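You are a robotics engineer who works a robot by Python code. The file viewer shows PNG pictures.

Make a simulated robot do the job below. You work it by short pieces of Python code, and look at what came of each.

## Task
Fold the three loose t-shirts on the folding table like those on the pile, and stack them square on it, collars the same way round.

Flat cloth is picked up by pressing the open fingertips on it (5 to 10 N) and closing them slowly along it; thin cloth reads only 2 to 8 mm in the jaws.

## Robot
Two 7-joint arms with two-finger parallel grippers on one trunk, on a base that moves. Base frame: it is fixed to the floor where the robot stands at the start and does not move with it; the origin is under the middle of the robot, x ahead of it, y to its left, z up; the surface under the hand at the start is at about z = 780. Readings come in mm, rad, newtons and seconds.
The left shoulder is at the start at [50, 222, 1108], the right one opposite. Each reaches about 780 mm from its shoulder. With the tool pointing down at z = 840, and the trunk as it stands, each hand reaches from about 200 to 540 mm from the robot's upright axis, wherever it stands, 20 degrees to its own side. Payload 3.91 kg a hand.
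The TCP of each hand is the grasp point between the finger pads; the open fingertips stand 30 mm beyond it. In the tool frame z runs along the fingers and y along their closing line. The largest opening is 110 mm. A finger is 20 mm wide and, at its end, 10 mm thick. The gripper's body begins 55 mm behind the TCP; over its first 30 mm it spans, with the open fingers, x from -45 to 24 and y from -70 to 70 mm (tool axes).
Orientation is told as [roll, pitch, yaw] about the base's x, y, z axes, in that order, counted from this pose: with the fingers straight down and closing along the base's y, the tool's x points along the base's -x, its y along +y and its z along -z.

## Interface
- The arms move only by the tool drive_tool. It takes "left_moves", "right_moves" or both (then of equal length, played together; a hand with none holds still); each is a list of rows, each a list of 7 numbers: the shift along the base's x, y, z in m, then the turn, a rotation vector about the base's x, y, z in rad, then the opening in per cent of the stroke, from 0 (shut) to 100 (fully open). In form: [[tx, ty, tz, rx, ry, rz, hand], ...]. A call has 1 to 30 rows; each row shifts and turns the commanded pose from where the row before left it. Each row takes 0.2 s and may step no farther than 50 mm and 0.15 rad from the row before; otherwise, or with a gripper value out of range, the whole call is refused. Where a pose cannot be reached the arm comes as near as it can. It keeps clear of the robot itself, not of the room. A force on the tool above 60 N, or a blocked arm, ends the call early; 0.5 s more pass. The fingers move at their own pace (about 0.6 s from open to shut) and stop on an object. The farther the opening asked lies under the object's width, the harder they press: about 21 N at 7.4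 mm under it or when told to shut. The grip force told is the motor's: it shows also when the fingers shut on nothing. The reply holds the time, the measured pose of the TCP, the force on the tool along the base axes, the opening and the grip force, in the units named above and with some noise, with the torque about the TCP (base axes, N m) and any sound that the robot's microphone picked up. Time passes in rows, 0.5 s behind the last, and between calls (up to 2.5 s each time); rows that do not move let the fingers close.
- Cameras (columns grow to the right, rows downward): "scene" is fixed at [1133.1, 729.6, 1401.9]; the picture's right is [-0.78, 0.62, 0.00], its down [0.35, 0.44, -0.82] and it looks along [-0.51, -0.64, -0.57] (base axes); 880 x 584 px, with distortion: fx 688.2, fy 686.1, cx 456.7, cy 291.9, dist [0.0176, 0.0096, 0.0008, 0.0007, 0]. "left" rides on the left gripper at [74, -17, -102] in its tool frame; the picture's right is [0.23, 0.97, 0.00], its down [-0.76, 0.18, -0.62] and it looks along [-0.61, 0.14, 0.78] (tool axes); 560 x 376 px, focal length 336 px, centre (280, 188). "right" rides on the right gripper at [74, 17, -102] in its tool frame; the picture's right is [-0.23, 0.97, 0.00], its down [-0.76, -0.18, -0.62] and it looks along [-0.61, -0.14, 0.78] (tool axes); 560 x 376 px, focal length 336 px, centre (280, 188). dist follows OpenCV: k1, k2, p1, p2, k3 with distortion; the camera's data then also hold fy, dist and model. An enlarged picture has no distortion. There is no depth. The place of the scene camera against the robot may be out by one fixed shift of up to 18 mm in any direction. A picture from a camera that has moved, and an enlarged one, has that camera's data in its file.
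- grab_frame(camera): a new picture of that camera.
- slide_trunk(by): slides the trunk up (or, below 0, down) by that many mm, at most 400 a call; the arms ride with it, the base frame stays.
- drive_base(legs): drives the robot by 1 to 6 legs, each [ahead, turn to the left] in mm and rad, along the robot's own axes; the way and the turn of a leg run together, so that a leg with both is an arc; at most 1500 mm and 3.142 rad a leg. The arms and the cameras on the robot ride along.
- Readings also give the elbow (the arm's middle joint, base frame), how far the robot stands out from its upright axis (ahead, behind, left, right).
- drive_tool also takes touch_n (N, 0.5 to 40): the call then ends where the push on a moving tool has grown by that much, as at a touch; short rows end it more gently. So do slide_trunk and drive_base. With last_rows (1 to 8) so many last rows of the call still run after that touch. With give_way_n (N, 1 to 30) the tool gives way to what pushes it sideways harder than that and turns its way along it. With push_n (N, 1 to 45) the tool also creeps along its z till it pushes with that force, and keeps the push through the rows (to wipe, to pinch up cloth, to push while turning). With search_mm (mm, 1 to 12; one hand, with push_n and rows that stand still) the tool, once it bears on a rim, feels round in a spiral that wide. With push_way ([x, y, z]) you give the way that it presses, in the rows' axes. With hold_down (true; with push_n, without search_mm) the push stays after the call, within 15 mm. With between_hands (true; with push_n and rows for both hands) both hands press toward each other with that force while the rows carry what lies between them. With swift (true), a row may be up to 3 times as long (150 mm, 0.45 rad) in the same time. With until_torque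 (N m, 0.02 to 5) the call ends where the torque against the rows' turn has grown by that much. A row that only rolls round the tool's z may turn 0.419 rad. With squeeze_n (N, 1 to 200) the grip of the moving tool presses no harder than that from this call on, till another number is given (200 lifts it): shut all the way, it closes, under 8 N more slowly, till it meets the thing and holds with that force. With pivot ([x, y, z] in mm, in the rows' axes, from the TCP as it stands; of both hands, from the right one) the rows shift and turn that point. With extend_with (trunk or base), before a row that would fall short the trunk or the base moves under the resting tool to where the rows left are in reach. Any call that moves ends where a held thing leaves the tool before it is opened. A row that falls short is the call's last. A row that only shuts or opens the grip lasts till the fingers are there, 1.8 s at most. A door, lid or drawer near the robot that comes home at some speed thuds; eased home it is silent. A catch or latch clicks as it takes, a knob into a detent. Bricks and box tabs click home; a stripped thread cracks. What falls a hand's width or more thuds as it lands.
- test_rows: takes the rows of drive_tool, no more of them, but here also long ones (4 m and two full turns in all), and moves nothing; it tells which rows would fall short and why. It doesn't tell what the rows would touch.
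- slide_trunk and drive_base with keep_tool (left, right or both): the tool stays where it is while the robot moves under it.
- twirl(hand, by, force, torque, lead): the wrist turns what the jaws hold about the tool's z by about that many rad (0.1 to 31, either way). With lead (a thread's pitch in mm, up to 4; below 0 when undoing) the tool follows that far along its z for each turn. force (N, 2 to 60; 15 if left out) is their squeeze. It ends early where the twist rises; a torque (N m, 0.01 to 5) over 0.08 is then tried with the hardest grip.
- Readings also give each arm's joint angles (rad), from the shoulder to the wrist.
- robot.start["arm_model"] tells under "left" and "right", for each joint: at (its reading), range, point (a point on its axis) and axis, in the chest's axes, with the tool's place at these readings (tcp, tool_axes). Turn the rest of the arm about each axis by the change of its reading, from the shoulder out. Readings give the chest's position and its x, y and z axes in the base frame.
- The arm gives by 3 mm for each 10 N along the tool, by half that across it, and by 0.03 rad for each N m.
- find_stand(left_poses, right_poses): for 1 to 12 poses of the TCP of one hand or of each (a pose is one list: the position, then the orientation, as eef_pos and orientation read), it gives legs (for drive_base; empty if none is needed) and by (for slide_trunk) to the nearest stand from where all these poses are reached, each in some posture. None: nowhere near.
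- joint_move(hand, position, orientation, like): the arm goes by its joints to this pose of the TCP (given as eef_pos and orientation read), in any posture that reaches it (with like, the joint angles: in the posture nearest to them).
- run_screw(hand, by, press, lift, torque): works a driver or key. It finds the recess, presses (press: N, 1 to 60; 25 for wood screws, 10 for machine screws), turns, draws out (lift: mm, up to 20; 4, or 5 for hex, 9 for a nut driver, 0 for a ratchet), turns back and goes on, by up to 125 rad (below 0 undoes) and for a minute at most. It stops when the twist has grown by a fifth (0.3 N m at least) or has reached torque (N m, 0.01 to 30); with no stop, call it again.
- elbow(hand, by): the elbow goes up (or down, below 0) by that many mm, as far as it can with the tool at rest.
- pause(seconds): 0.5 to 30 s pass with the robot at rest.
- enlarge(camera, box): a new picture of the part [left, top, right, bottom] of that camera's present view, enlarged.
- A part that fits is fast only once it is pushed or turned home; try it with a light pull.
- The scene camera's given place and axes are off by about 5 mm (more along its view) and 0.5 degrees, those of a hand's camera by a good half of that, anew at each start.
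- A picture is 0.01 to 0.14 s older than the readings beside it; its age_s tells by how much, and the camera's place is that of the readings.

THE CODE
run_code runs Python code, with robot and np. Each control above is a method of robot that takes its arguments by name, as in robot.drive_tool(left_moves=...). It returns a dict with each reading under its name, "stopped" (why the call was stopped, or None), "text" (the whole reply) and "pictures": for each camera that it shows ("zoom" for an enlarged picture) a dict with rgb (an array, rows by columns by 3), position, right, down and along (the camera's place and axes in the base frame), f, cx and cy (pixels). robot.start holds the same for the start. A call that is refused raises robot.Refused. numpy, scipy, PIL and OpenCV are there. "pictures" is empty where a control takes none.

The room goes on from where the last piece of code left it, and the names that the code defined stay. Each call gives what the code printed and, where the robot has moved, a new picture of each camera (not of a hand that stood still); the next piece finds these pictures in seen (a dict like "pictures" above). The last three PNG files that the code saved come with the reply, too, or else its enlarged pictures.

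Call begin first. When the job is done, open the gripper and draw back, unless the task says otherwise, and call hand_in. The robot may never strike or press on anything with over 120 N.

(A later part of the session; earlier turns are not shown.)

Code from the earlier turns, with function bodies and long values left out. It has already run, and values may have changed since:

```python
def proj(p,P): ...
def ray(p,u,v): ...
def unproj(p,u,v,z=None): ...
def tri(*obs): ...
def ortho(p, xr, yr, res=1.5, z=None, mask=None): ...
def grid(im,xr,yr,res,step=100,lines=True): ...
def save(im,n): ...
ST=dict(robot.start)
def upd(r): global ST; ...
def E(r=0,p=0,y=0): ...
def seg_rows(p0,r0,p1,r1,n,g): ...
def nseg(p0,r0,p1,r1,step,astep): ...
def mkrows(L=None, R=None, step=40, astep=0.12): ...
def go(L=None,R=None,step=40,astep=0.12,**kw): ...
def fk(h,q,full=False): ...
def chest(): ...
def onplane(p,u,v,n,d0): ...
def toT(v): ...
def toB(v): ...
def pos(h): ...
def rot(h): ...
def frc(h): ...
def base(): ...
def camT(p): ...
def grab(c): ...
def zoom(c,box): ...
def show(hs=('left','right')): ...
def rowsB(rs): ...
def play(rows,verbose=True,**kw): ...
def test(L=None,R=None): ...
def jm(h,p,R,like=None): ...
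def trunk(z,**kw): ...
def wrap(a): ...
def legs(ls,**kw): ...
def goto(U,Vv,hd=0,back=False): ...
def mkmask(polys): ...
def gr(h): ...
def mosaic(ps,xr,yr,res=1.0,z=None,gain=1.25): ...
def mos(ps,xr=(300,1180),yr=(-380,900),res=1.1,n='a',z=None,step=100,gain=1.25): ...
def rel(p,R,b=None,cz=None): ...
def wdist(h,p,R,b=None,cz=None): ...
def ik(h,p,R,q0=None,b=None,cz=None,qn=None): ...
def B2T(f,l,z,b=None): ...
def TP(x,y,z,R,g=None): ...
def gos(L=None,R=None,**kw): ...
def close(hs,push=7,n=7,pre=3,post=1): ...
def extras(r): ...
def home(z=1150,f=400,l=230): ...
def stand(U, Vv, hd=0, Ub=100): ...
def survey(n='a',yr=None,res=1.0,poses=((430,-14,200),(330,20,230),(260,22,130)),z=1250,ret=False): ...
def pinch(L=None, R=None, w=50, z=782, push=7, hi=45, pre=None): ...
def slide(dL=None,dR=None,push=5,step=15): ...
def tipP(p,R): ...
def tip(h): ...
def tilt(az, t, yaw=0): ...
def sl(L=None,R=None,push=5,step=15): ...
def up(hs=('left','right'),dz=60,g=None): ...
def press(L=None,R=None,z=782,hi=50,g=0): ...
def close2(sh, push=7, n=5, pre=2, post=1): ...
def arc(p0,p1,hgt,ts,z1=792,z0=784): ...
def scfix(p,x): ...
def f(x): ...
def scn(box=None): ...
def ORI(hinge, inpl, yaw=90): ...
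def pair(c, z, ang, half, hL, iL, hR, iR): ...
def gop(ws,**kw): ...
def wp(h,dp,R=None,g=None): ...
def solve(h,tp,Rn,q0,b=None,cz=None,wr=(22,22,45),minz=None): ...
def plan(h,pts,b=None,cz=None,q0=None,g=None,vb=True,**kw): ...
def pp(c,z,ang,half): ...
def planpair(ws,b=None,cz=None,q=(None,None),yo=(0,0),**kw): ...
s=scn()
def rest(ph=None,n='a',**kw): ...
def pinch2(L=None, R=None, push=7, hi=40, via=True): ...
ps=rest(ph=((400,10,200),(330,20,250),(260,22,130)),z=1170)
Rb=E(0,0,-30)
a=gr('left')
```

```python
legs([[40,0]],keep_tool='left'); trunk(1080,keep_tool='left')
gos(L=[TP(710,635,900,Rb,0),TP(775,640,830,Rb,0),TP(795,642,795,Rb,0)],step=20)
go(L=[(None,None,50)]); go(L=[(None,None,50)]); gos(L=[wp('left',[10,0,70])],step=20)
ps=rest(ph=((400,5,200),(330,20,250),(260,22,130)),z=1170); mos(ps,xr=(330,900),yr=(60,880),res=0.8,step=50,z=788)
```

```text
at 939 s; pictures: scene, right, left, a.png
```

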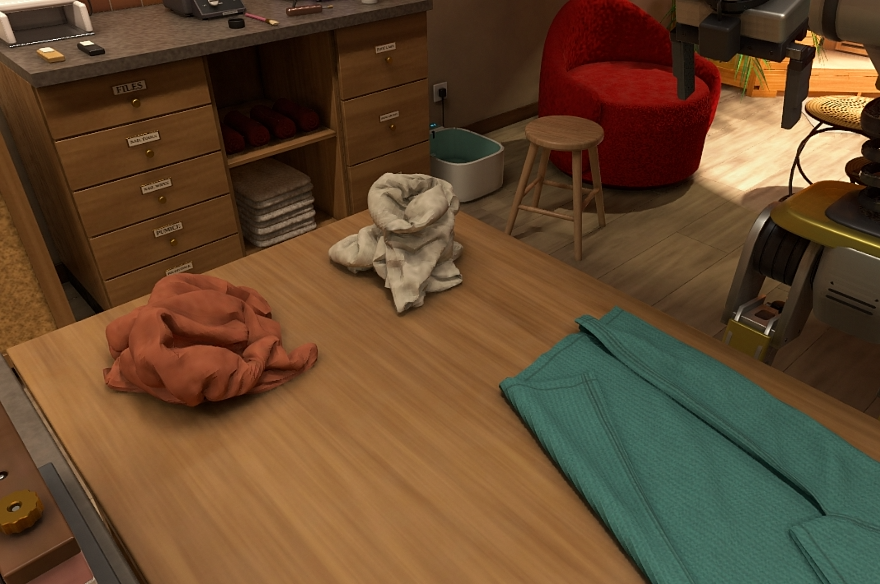

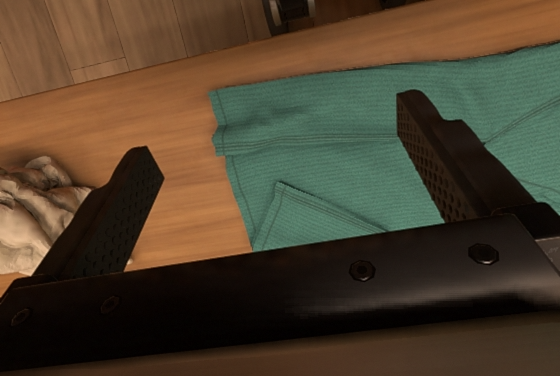

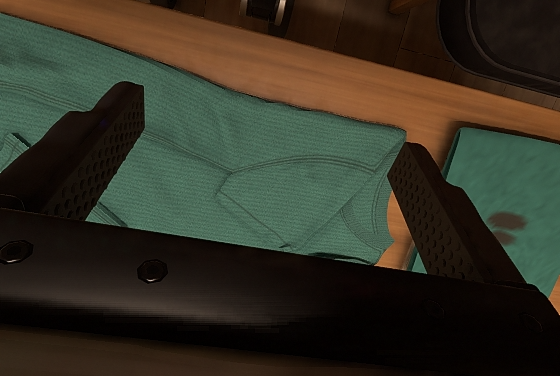

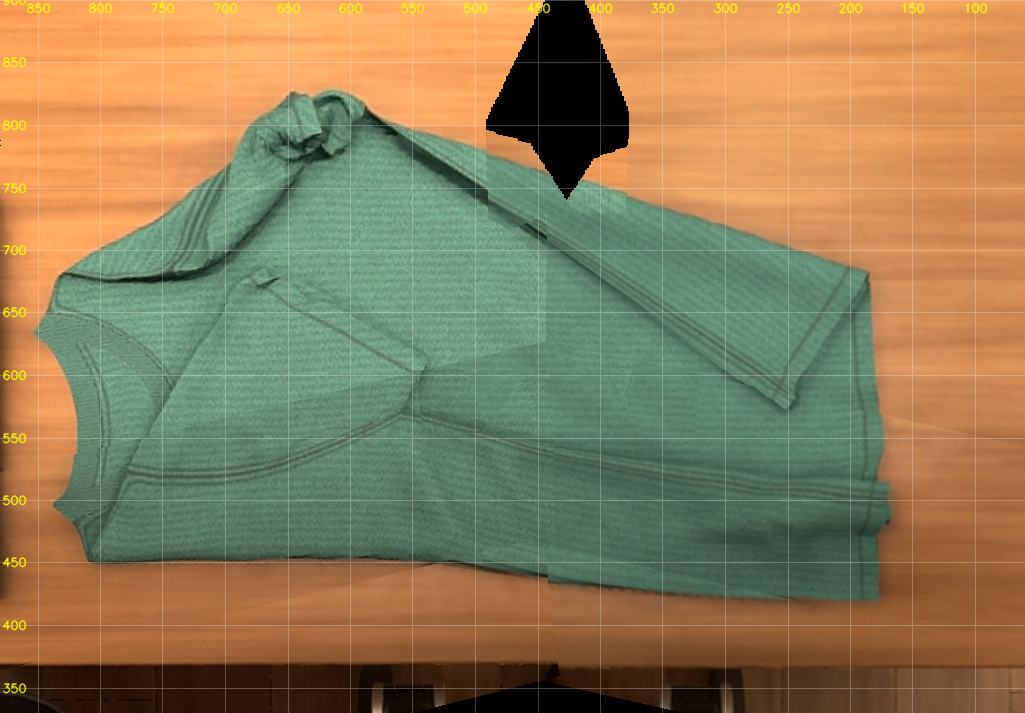

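```python
go(L=[([720,630,930],E(0,0,0))]); a=gr('left'); z1=zoom('left',[150,20,410,200])
go(L=[([760,700,920],E(0,0,-70))]); b=gr('left'); z2=zoom('left',[130,20,430,220])
save(np.vstack([z1['rgb'],z2['rgb']]),'a')
mos([a],xr=(660,860),yr=(540,800),res=0.33,step=50,z=797,n='c')
```

```text
at 944 s; pictures: scene, left, a.png, c.png
```

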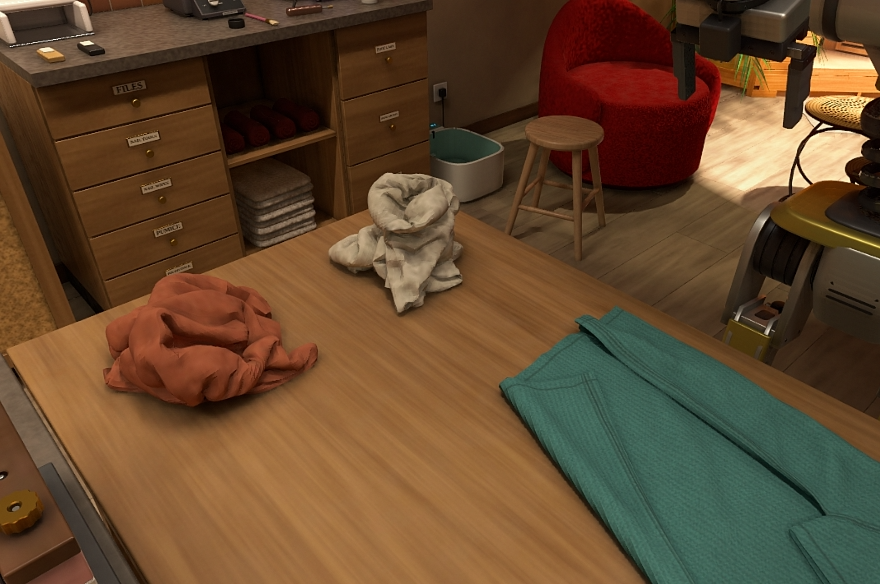

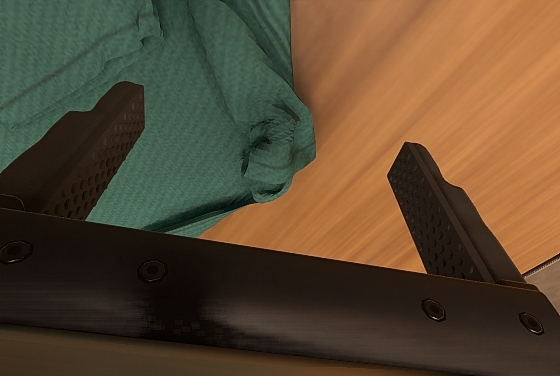

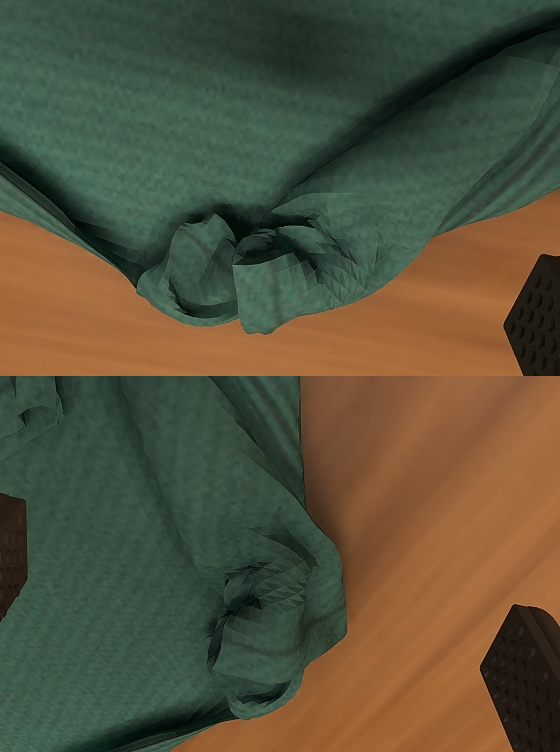

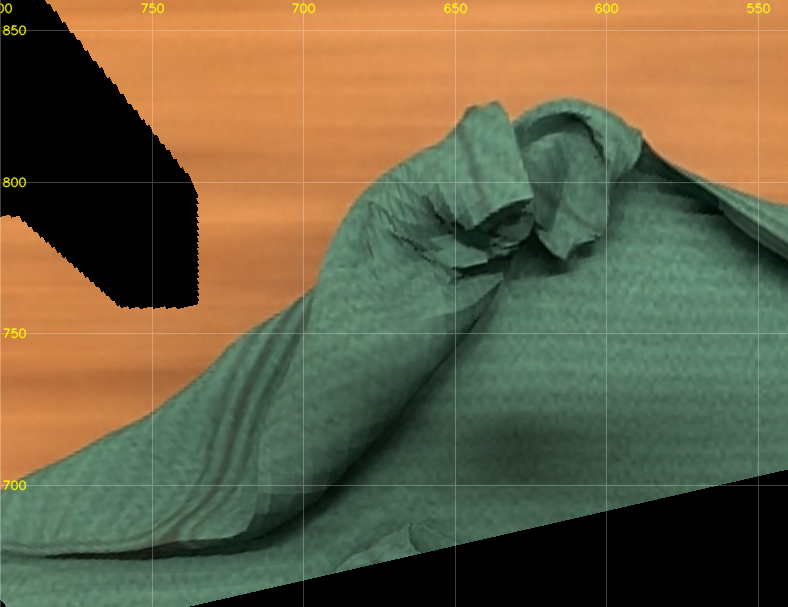

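```python
home(1100); legs([[-40,0]]); trunk(1200)
press(L=(495,770,E(0,0,0),786),R=(455,240,E(0,0,0),786))
sl(L=[(495,770),(415,725)],R=[(455,240),(405,195)],push=4,step=15)
ps=rest(ph=((420,5,200),(330,20,130)),z=1130); mos(ps,xr=(330,900),yr=(60,880),res=0.8,step=50,z=790)
```

```text
left tip [415.3 725.4 784.8] F [2.  0.5 2.8]
  right tip [406.9 196.4 781.4] F [2.  1.7 4.6]
at 961 s; pictures: scene, right, left, a.png
```

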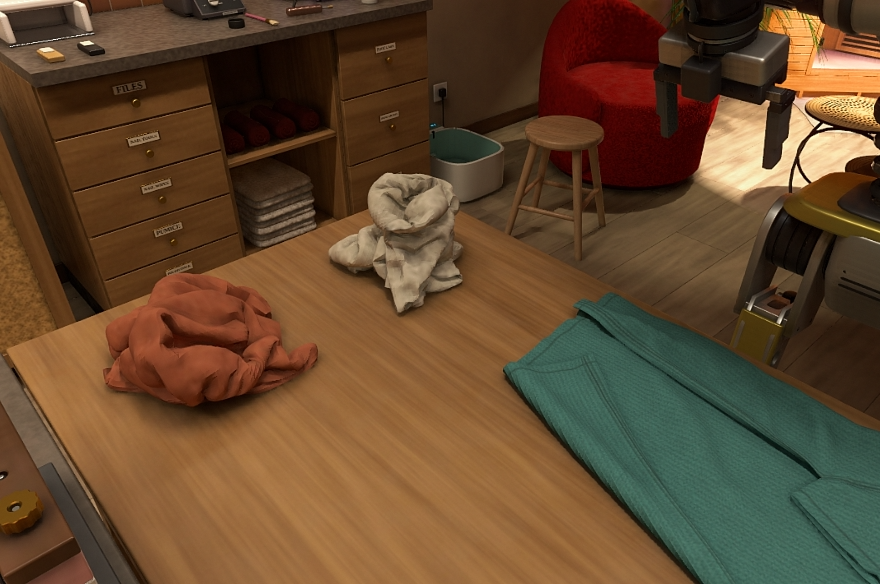

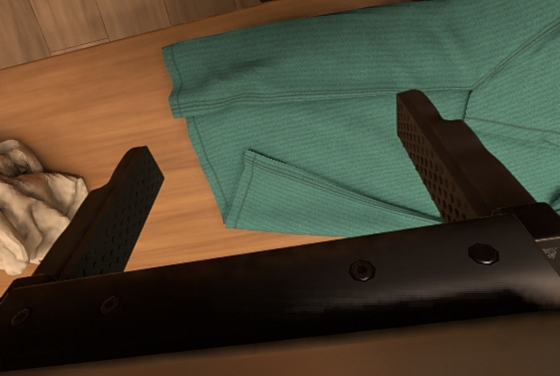

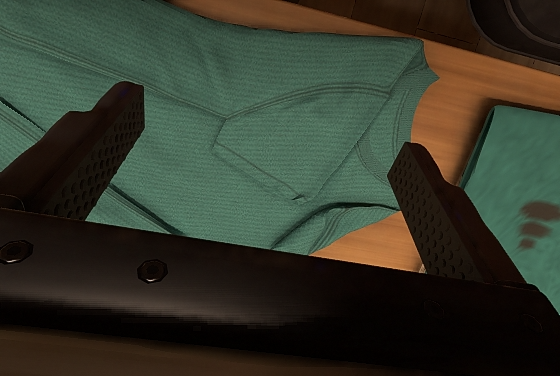

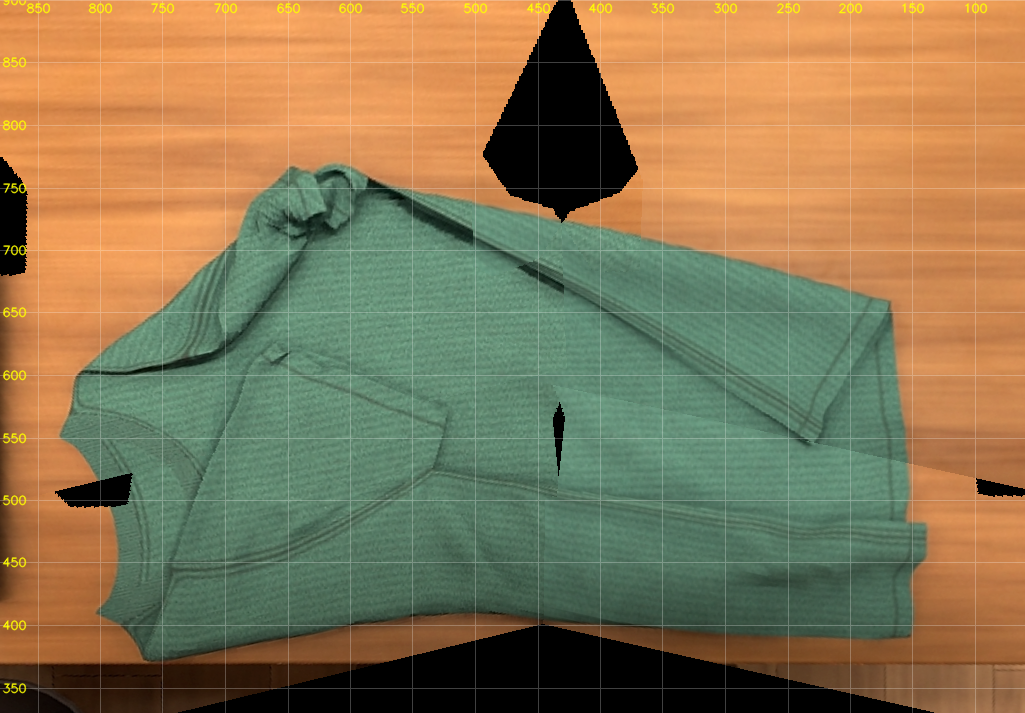

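```python
home(1100); legs([[200-base()[0],0]]); trunk(1090)
def grasp(h,x,y,z,R,w,d=(0,0),hi=50):
    k=h[0].upper(); gos(**{k:[TP(x,y,z+hi,R,w)]}); gos(**{k:[TP(x,y,z,R,w)]},step=20)
    ww=w*1.1-5; s=np.array([d[0],d[1],0.])*ww/2/4/1000
    play({h:[[*s,0,0,0,float(g)] for g in np.linspace(w,0,5)[1:]]+[[0,0,0,0,0,0,0]]})
    print(' ',h,'tip',tip(h).round(1),'w',ST[h+'_gripper_width'],'gf',ST[h+'_gripper_force'],'F',frc(h).round(1))
    if ST[h+'_gripper_width']<1.2: raise RuntimeError('empty')
Rb=E(0,0,-38)
grasp('left',668,672,789,Rb,46,(0.3,0.4))
press(R=(520,440,E(0,0,0),784)); play({'right':[[0,0,0,0,0,0,0]]*3},push_n=4,push_way=[0,0,-1])
gos(L=[TP(700,690,850,Rb,0),TP(750,715,850,Rb,0),TP(785,725,810,Rb,0)],step=15); show(); a=gr('left')
```

```text
left tip [676.  682.5 791.6] w 5.7 gf 1.6 F [-0.1 -0.6  0. ]
left pos [782.3 723.4 839.6] ori [  0.1  -0.1 -38.1] F [-1.2 -1.1  0. ] w 4.0 gf 21.4 elb [ 510.  810. 1072.] q [ 1.5   0.57 -1.69  0.95  1.61 -1.41 -0.3 ]
right pos [520.5 440.6 813.8] ori [ 0.2  0.1 -0.1] F [-0.  -0.3  2. ] w 0.1 gf 16.4 elb [ 549.  163. 1084.] q [ 1.57  0.26 -1.87  1.97  1.44 -1.29  1.74]
t 977.3 base [201.9 438.9   0.5] chestz 1093.1 stopped None 03:29
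at 977 s; pictures: scene, right, left
```

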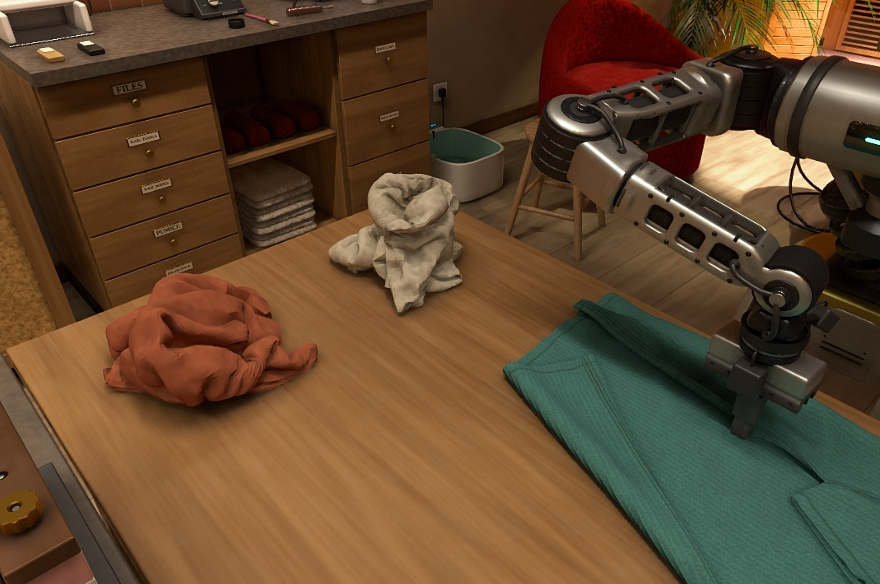

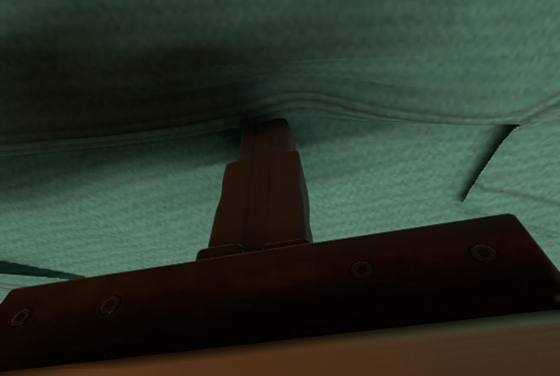

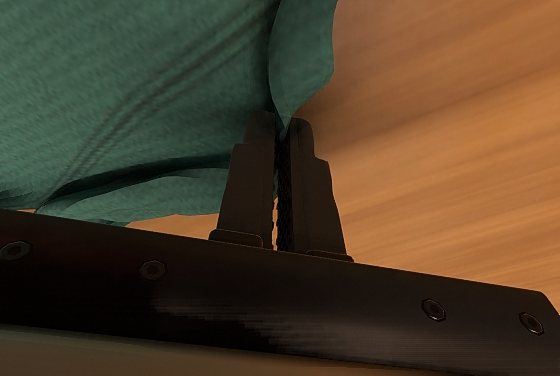

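```python
gos(L=[TP(783,722,790,Rb,0)],step=10); go(L=[wp('left',[5,6,2],None,25)]); go(L=[(None,None,25)])
gos(L=[wp('left',[20,25,0]),wp('left',[20,25,60])],step=15)
ps=rest(ph=((430,-5,200),(330,20,130)),z=1150); mos(ps,xr=(330,920),yr=(60,880),res=0.8,step=50,z=788)
```

```text
at 988 s; pictures: scene, right, left, a.png
```

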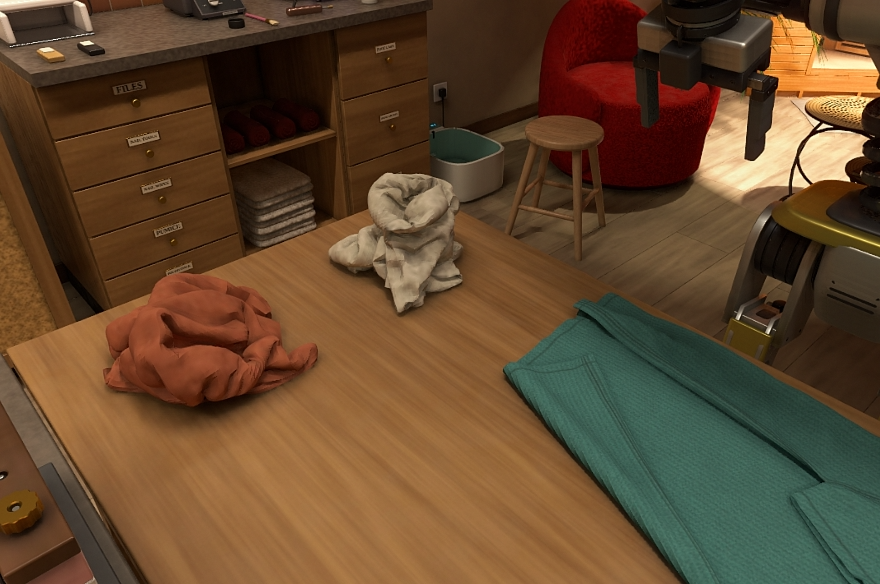

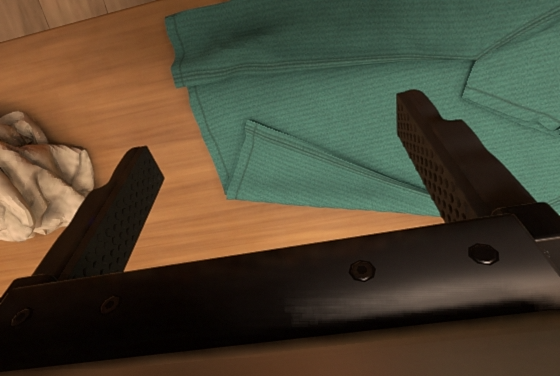

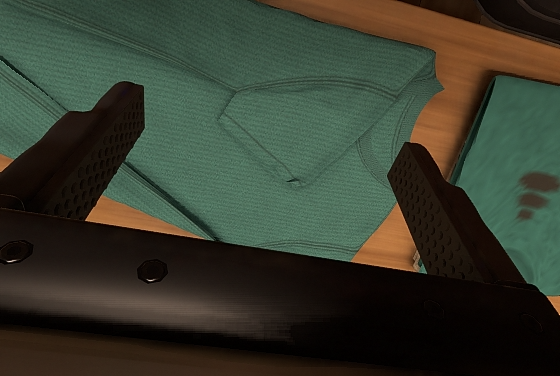

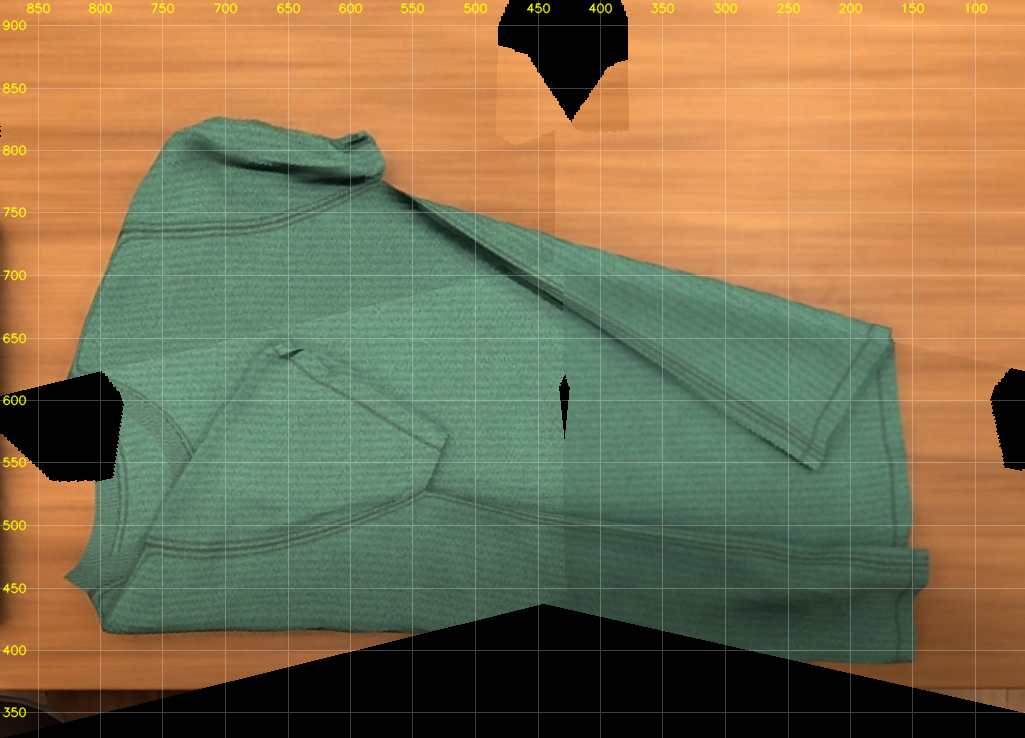

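```python
go(L=[([740,650,930],E(0,0,0))]); a=gr('left'); z1=zoom('left',[130,20,430,220])
go(L=[([810,540,900],E(0,-10,70))]); b=gr('left'); z2=zoom('left',[130,20,430,220]); show(['left'])
save(np.vstack([z1['rgb'],z2['rgb']]),'a')
mos([a],xr=(700,880),yr=(540,800),res=0.33,step=50,z=795,n='c')
```

```text
left pos [807.  541.4 899.7] ori [ -0.  -10.3  70.2] F [ 0.7  0.  -0.1] w 109.9 gf 0.1 elb [ 523.  572. 1159.] q [ 1.3  -0.26 -1.75  0.04  1.48 -1.3   1.57]
t 993.1 base [201.9 438.9   0.5] chestz 1239.8 stopped None 03:30
at 993 s; pictures: scene, left, a.png, c.png
```

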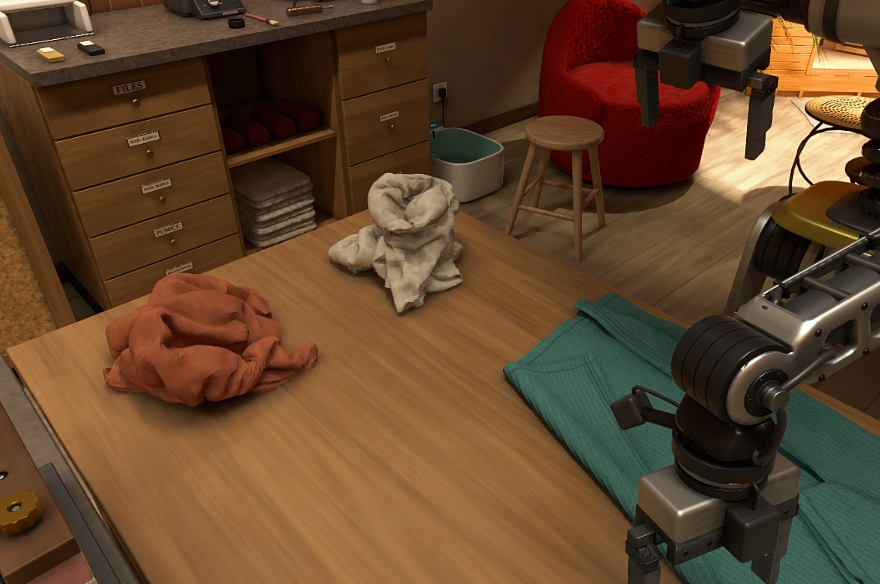

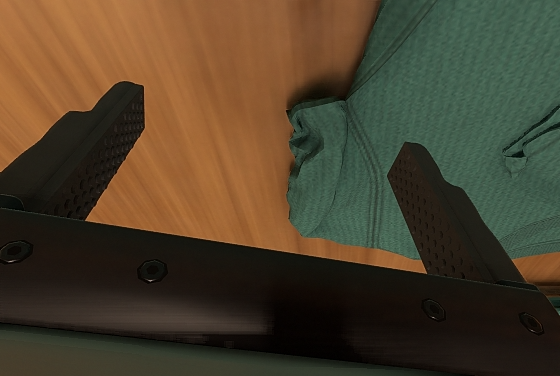

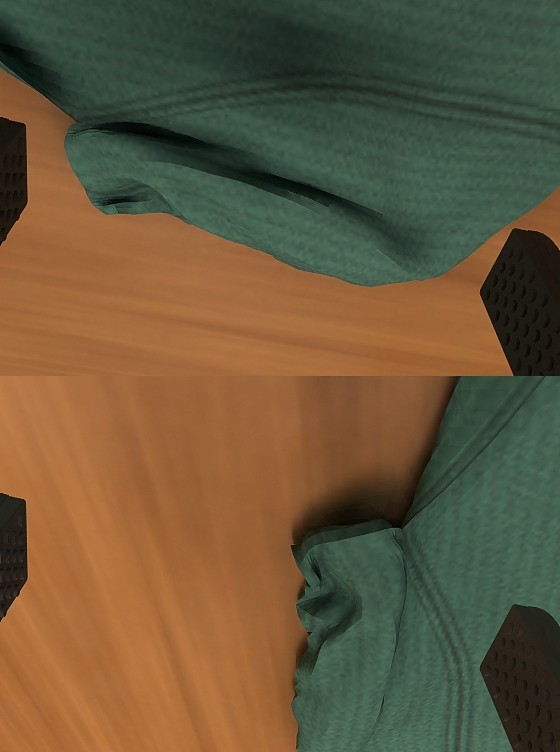

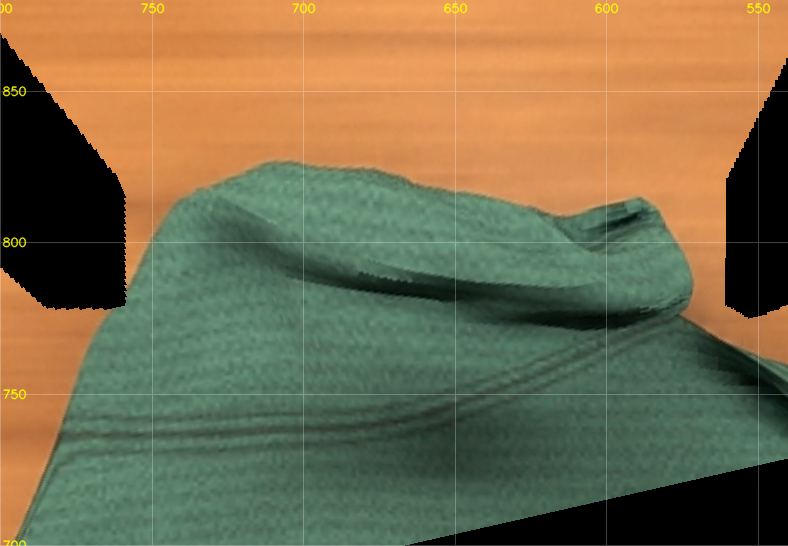

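```python
home(1080); trunk(1060)
RL=E(0,0,-90); RR=ORI(-3,0,90)
pinch2(L=(790,738,RL,46,(-1,0),784),R=(566,232,RR,44,(1,0),786),push=6)
RR=E(0,0,90)
gos(L=[TP(740,735,845,RL,0),TP(680,732,875,RL,0)],R=[TP(590,220,815,RR,0),TP(600,195,830,RR,0)],step=18); show()
```

```text
left tip [769.3 736.4 782.1] w 4.2 gf 20.7 F [ 1.8 -0.1  4.9]
  right tip [586.8 233.5 784.5] w 3.5 gf 21.4 F [-2.1 -0.3  5.4]
left pos [680.2 732.8 902.1] ori [ -0.1   0.  -90.2] F [-0.  -0.2 -0.4] w 4.1 gf 20.8 elb [ 438.  895. 1082.] q [ 1.7   0.94 -1.64  1.61  1.65 -1.6  -0.92]
right pos [600.9 195.7 857.8] ori [ 0.3 -0.2 90.1] F [ 0.1 -0.3  0.5] w 3.5 gf 21.3 elb [ 423.  -27. 1072.] q [ 1.66  1.05 -1.72  2.    1.59 -1.49 -0.62]
t 1007.7 base [201.9 438.9   0.5] chestz 1060.2 stopped None 03:32
at 1008 s; pictures: scene, right, left
```

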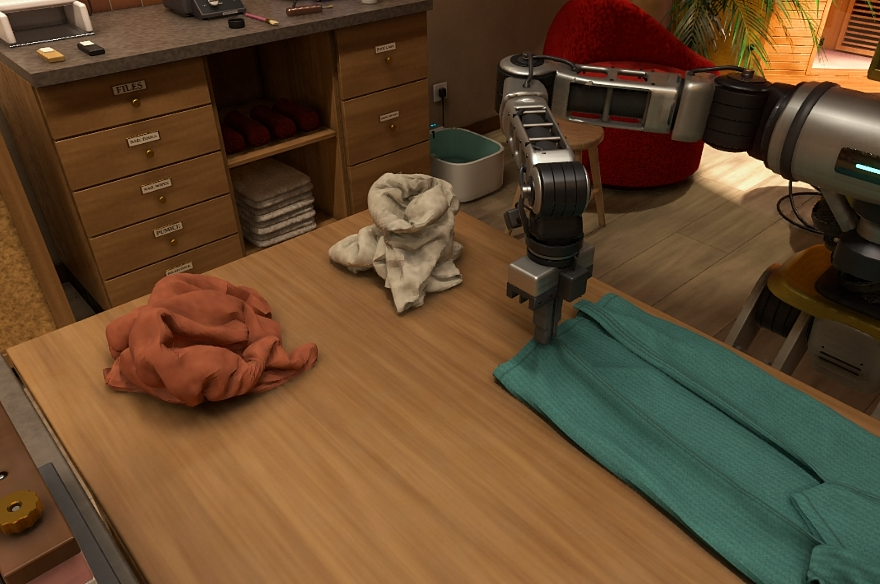

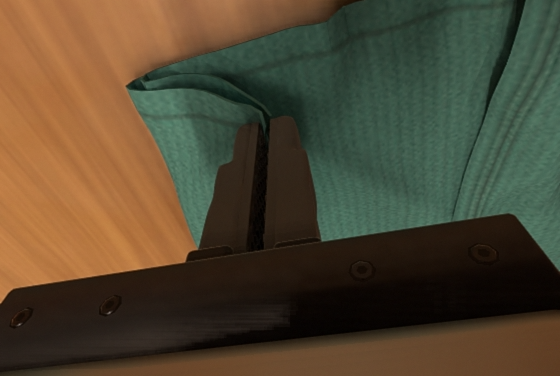

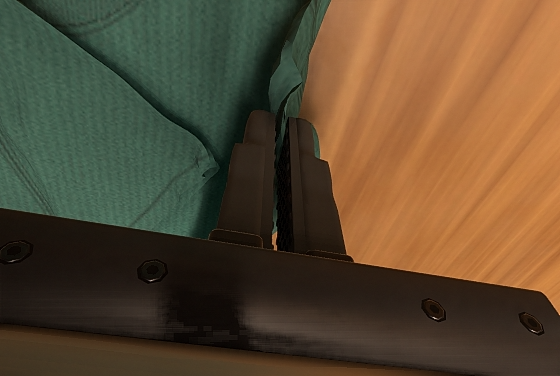

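```python
gos(L=[TP(635,735,840,RL,0),TP(606,738,797,RL,0)],R=[TP(585,183,812,RR,0),TP(577,178,793,RR,0)],step=18)
go(L=[wp('left',[-8,0,3],None,22)],R=[wp('right',[-8,0,2],None,22)]); go(L=[(None,None,22)],R=[(None,None,22)])
gos(L=[wp('left',[-35,0,6]),wp('left',[-35,0,60])],R=[wp('right',[-45,0,0]),wp('right',[-45,0,60])],step=15)
ps=rest(ph=((400,5,200),(330,20,250),(260,22,130)),z=1170); mos(ps,xr=(330,780),yr=(60,880),res=0.75,step=50,z=788)
```

```text
at 1023 s; pictures: scene, right, left, a.png
```

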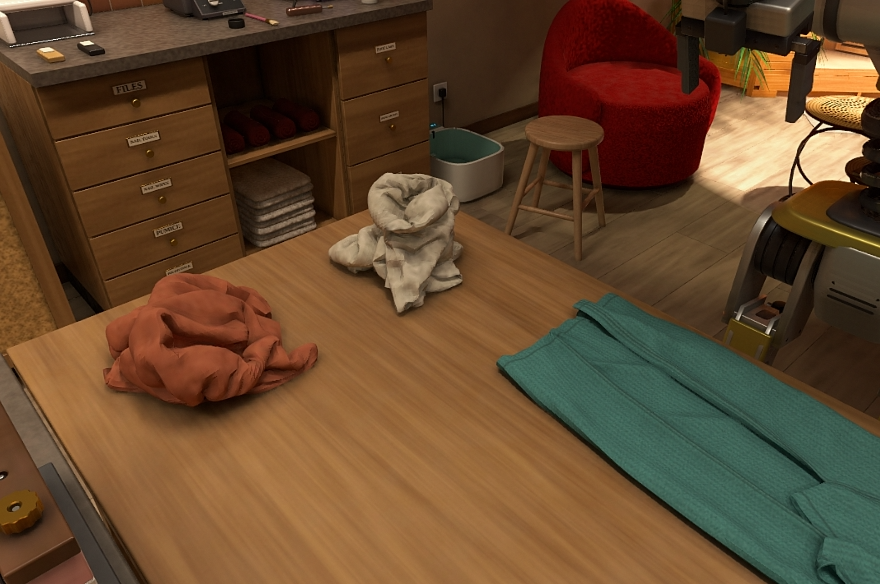

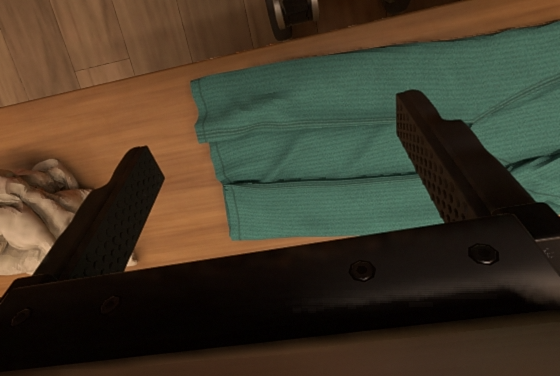

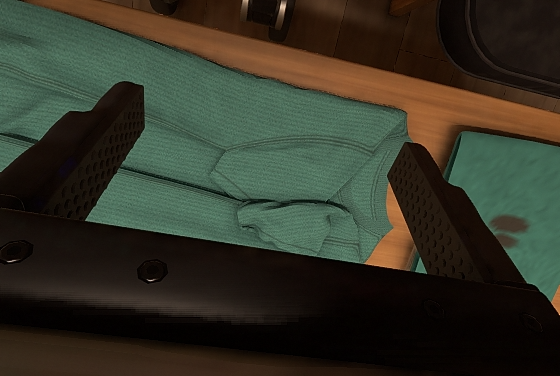

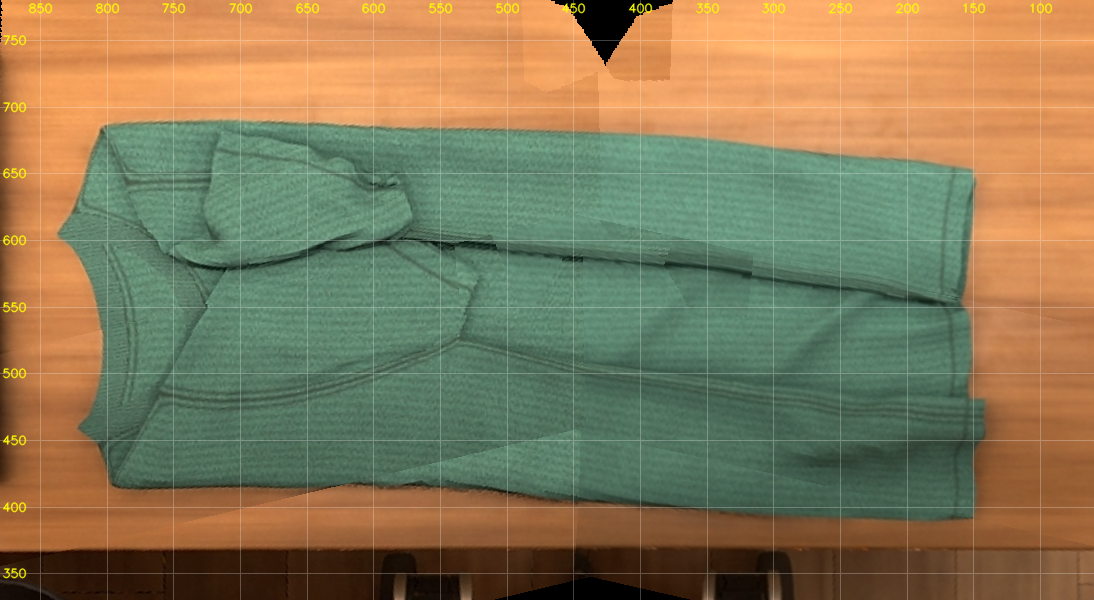

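```python
home(); stand(135,285); trunk(1060)
R_=E()
pinch2(L=(630,187,R_,54,(0,1),787),R=(414,187,R_,54,(0,1),787),push=8)
gos(L=[TP(632,212,860,R_,0)],R=[TP(415,212,860,R_,0)],step=20)
trunk(1240)
gos(L=[TP(640,182,1170,R_,0)],R=[TP(423,182,1170,R_,0)],step=20)
gos(L=[TP(645,182,1055,R_,0)],R=[TP(428,182,1055,R_,0)],step=20); show()
s=scn(); mos([s],xr=(330,780),yr=(100,700),res=0.7,step=50,z=784)
```

```text
base [137.  287.4   1.5]
  left tip [629.6 210.8 783.6] w 7.2 gf 14.3 F [-1.5 -1.5  7.2]
  right tip [414.1 213.5 781.8] w 5.1 gf 7.6 F [ 0.  -2.5  8.9]
NOT MOVED left hand would fall short: row 1 (row 1: joint 2 at its end (1 is at the shoulder); short by 5.0 mm and 0.0 rad; no clear posture reaches the last pose from here; it does with the base 100.0 mm ahead and 0.0 to the left; it does with the tool turned by [0.017, -0.262, 0.0] rad about the base axes; with extend_with the robot looks for a place from which the rows are in reach)
Traceback (most recent call last):
  File "code95", line 6, in <module>
    gos(L=[TP(640,182,1170,R_,0)],R=[TP(423,182,1170,R_,0)],step=20)
    ~~~^^^^^^^^^^^^^^^^^^^^^^^^^^^^^^^^^^^^^^^^^^^^^^^^^^^^^^^^^^^^^
  File "code26", line 8, in gos
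    print('NOT MOVED',r['text']); raise RuntimeError('reach')
                                  ^^^^^^^^^^^^^^^^^^^^^^^^^^^
RuntimeError: reach
at 1049 s; pictures: scene, right, left
```

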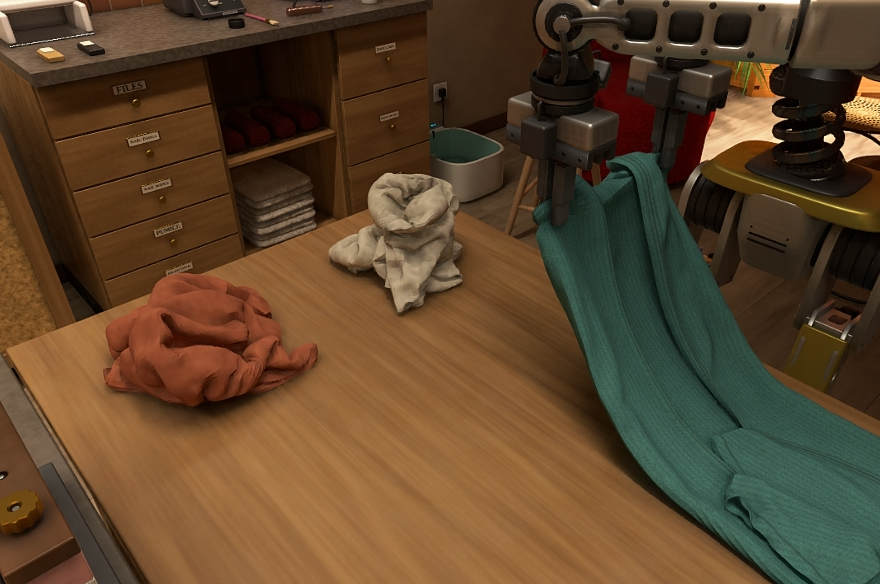

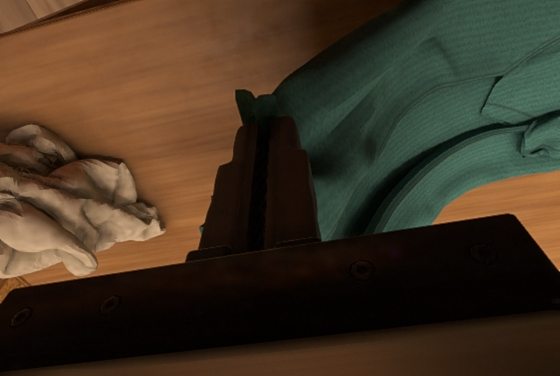

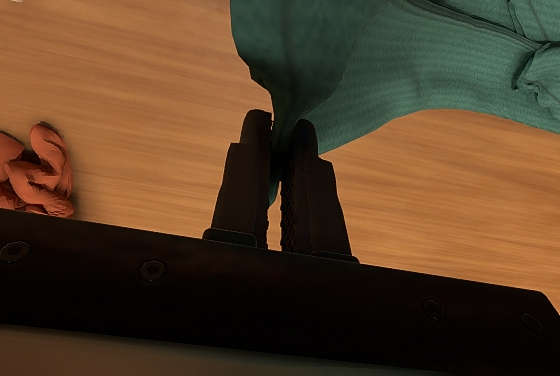

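```python
Rl=tilt(-40,15)
gos(L=[TP(640,182,1170,Rl,0)],R=[TP(423,182,1170,R_,0)],step=20)
gos(L=[TP(645,182,1055,Rl,0)],R=[TP(428,182,1055,R_,0)],step=20); show()
s=scn(); mos([s],xr=(330,780),yr=(100,700),res=0.7,step=50,z=784)
```

```text
left pos [ 638.9  186.1 1088.3] ori [ -9.9 -11.5   1. ] F [-0.8 -0.3  0.2] w 6.8 gf 13.5 elb [ 475.  478. 1260.] q [ 1.64 -0.06 -1.57  1.15  1.51 -1.37  1.2 ]
right pos [ 427.2  182.8 1086.2] ori [-0.3 -0.4  0.1] F [ 0.2 -0.  -0.1] w 3.3 gf 21.4 elb [ 432. -107. 1283.] q [ 1.75  0.7  -1.6   2.34  1.72 -1.54  1.66]
t 1052.7 base [137.1 287.4   1.5] chestz 1239.9 stopped None 03:35
at 1053 s; pictures: scene, right, left, a.png
```

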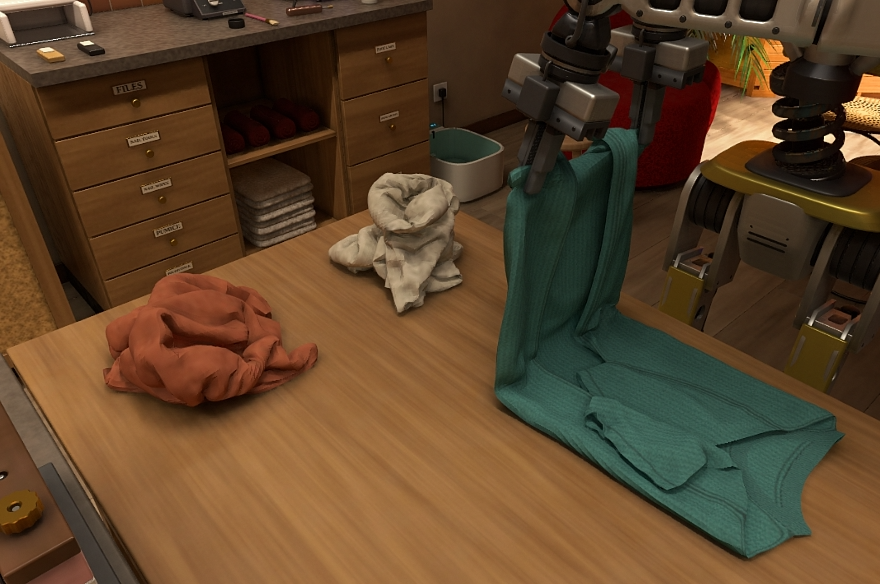

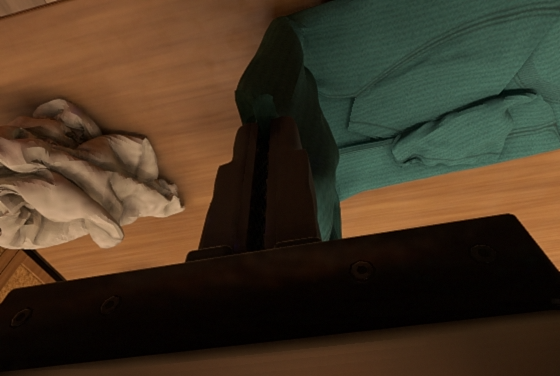

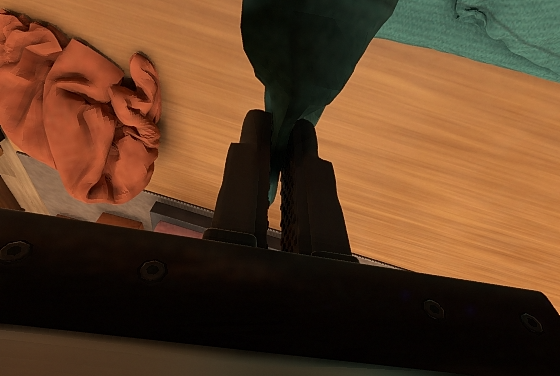

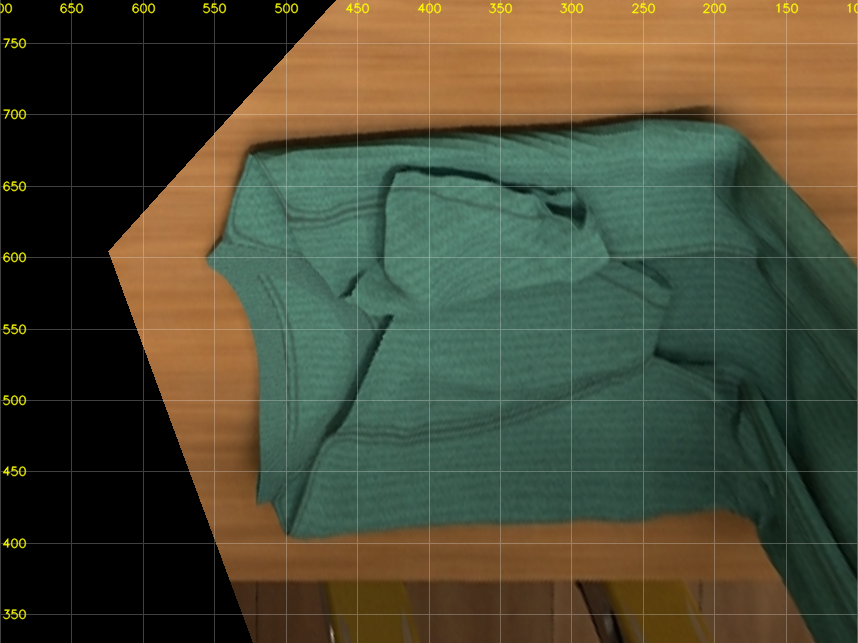

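```python
gos(L=[TP(655,225,1030,R_,0),TP(660,300,980,R_,0)],R=[TP(438,215,1030,R_,0),TP(442,288,980,R_,0)],step=20)
trunk(1075,keep_tool='both')
gos(L=[TP(658,385,897,R_,0),TP(655,440,828,R_,0),TP(654,454,801,R_,0)],R=[TP(440,370,897,R_,0),TP(437,422,828,R_,0),TP(436,436,798,R_,0)],step=20)
gos(L=[TP(654,464,803,R_,24)],R=[TP(436,445,800,R_,24)],step=10); go(L=[(None,None,24)],R=[(None,None,24)])
Rt=tilt(90,20)
gos(L=[TP(653,490,801,R_,24),TP(652,528,800,R_,24)],R=[TP(436,472,802,tilt(90,12),24),TP(435,510,803,Rt,24)],step=12)
gos(L=[TP(652,528,880,R_,24),TP(580,520,980,R_,100)],R=[TP(435,495,880,Rt,24),TP(450,250,980,R_,100)])
ps=rest(ph=((400,10,180),(330,20,100)),z=1150); mos(ps,xr=(330,780),yr=(100,700),res=0.7,step=50,z=798)
```

```text
at 1075 s; pictures: scene, right, left, a.png
```

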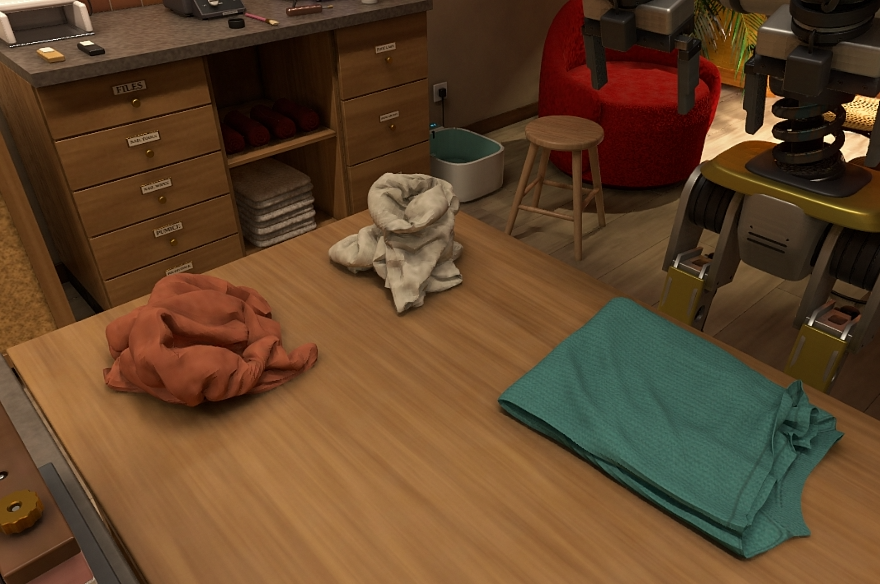

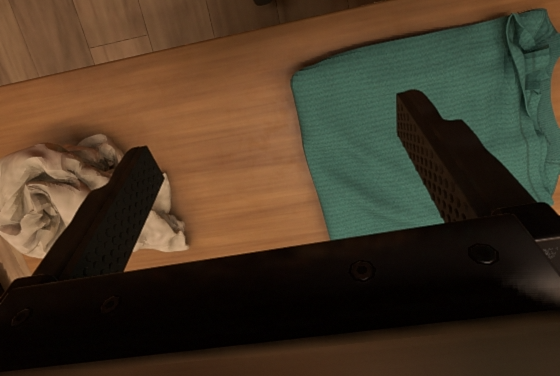

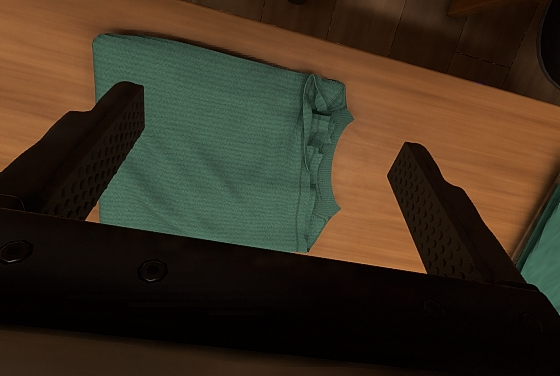

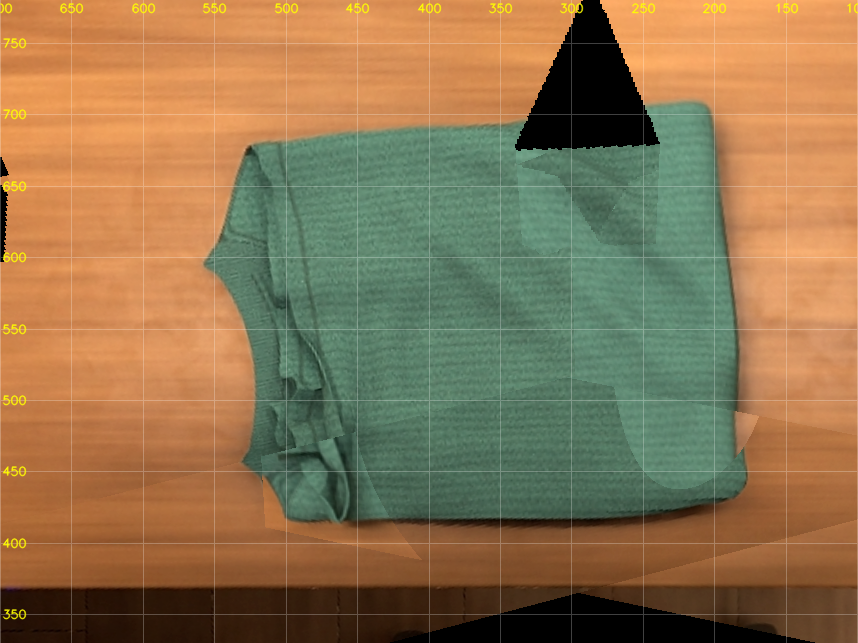

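```python
def anchor(h,x,y,z=790,R=None,push=4):
    R=E(0,0,base()[2]) if R is None else R
    k=h[0].upper(); gos(**{k:[TP(x,y,z+50,R,0),TP(x,y,z+4,R,0)]},step=30)
    play({h:[[0,0,0,0,0,0,0]]*4},push_n=push,push_way=[0,0,-1]); print('  anchor',tip(h).round(1),frc(h).round(1))
home(1100); trunk(1180)
anchor('right',520,250)
Rb=E(0,0,-90)
gos(L=[TP(480,470,920,E(0,0,-45),40),TP(457,425,840,Rb,40),TP(457,425,799,Rb,40)],step=35)
gos(L=[TP(456,520,797,Rb,40),TP(456,520,850,Rb,40)],step=12)
up(['right']); gos(L=[([480,500,1030],E(0,0,-60),100)]); a=gr('left'); s=scn([700,340,880,570]); save(s['rgb'],'b')
mos([a],xr=(330,780),yr=(100,700),res=0.8,step=50,z=798)
```

```text
anchor [521.5 247.  789.1] [ 1.1 -0.2  2.1]
at 1092 s; pictures: scene, right, left, b.png, a.png
```

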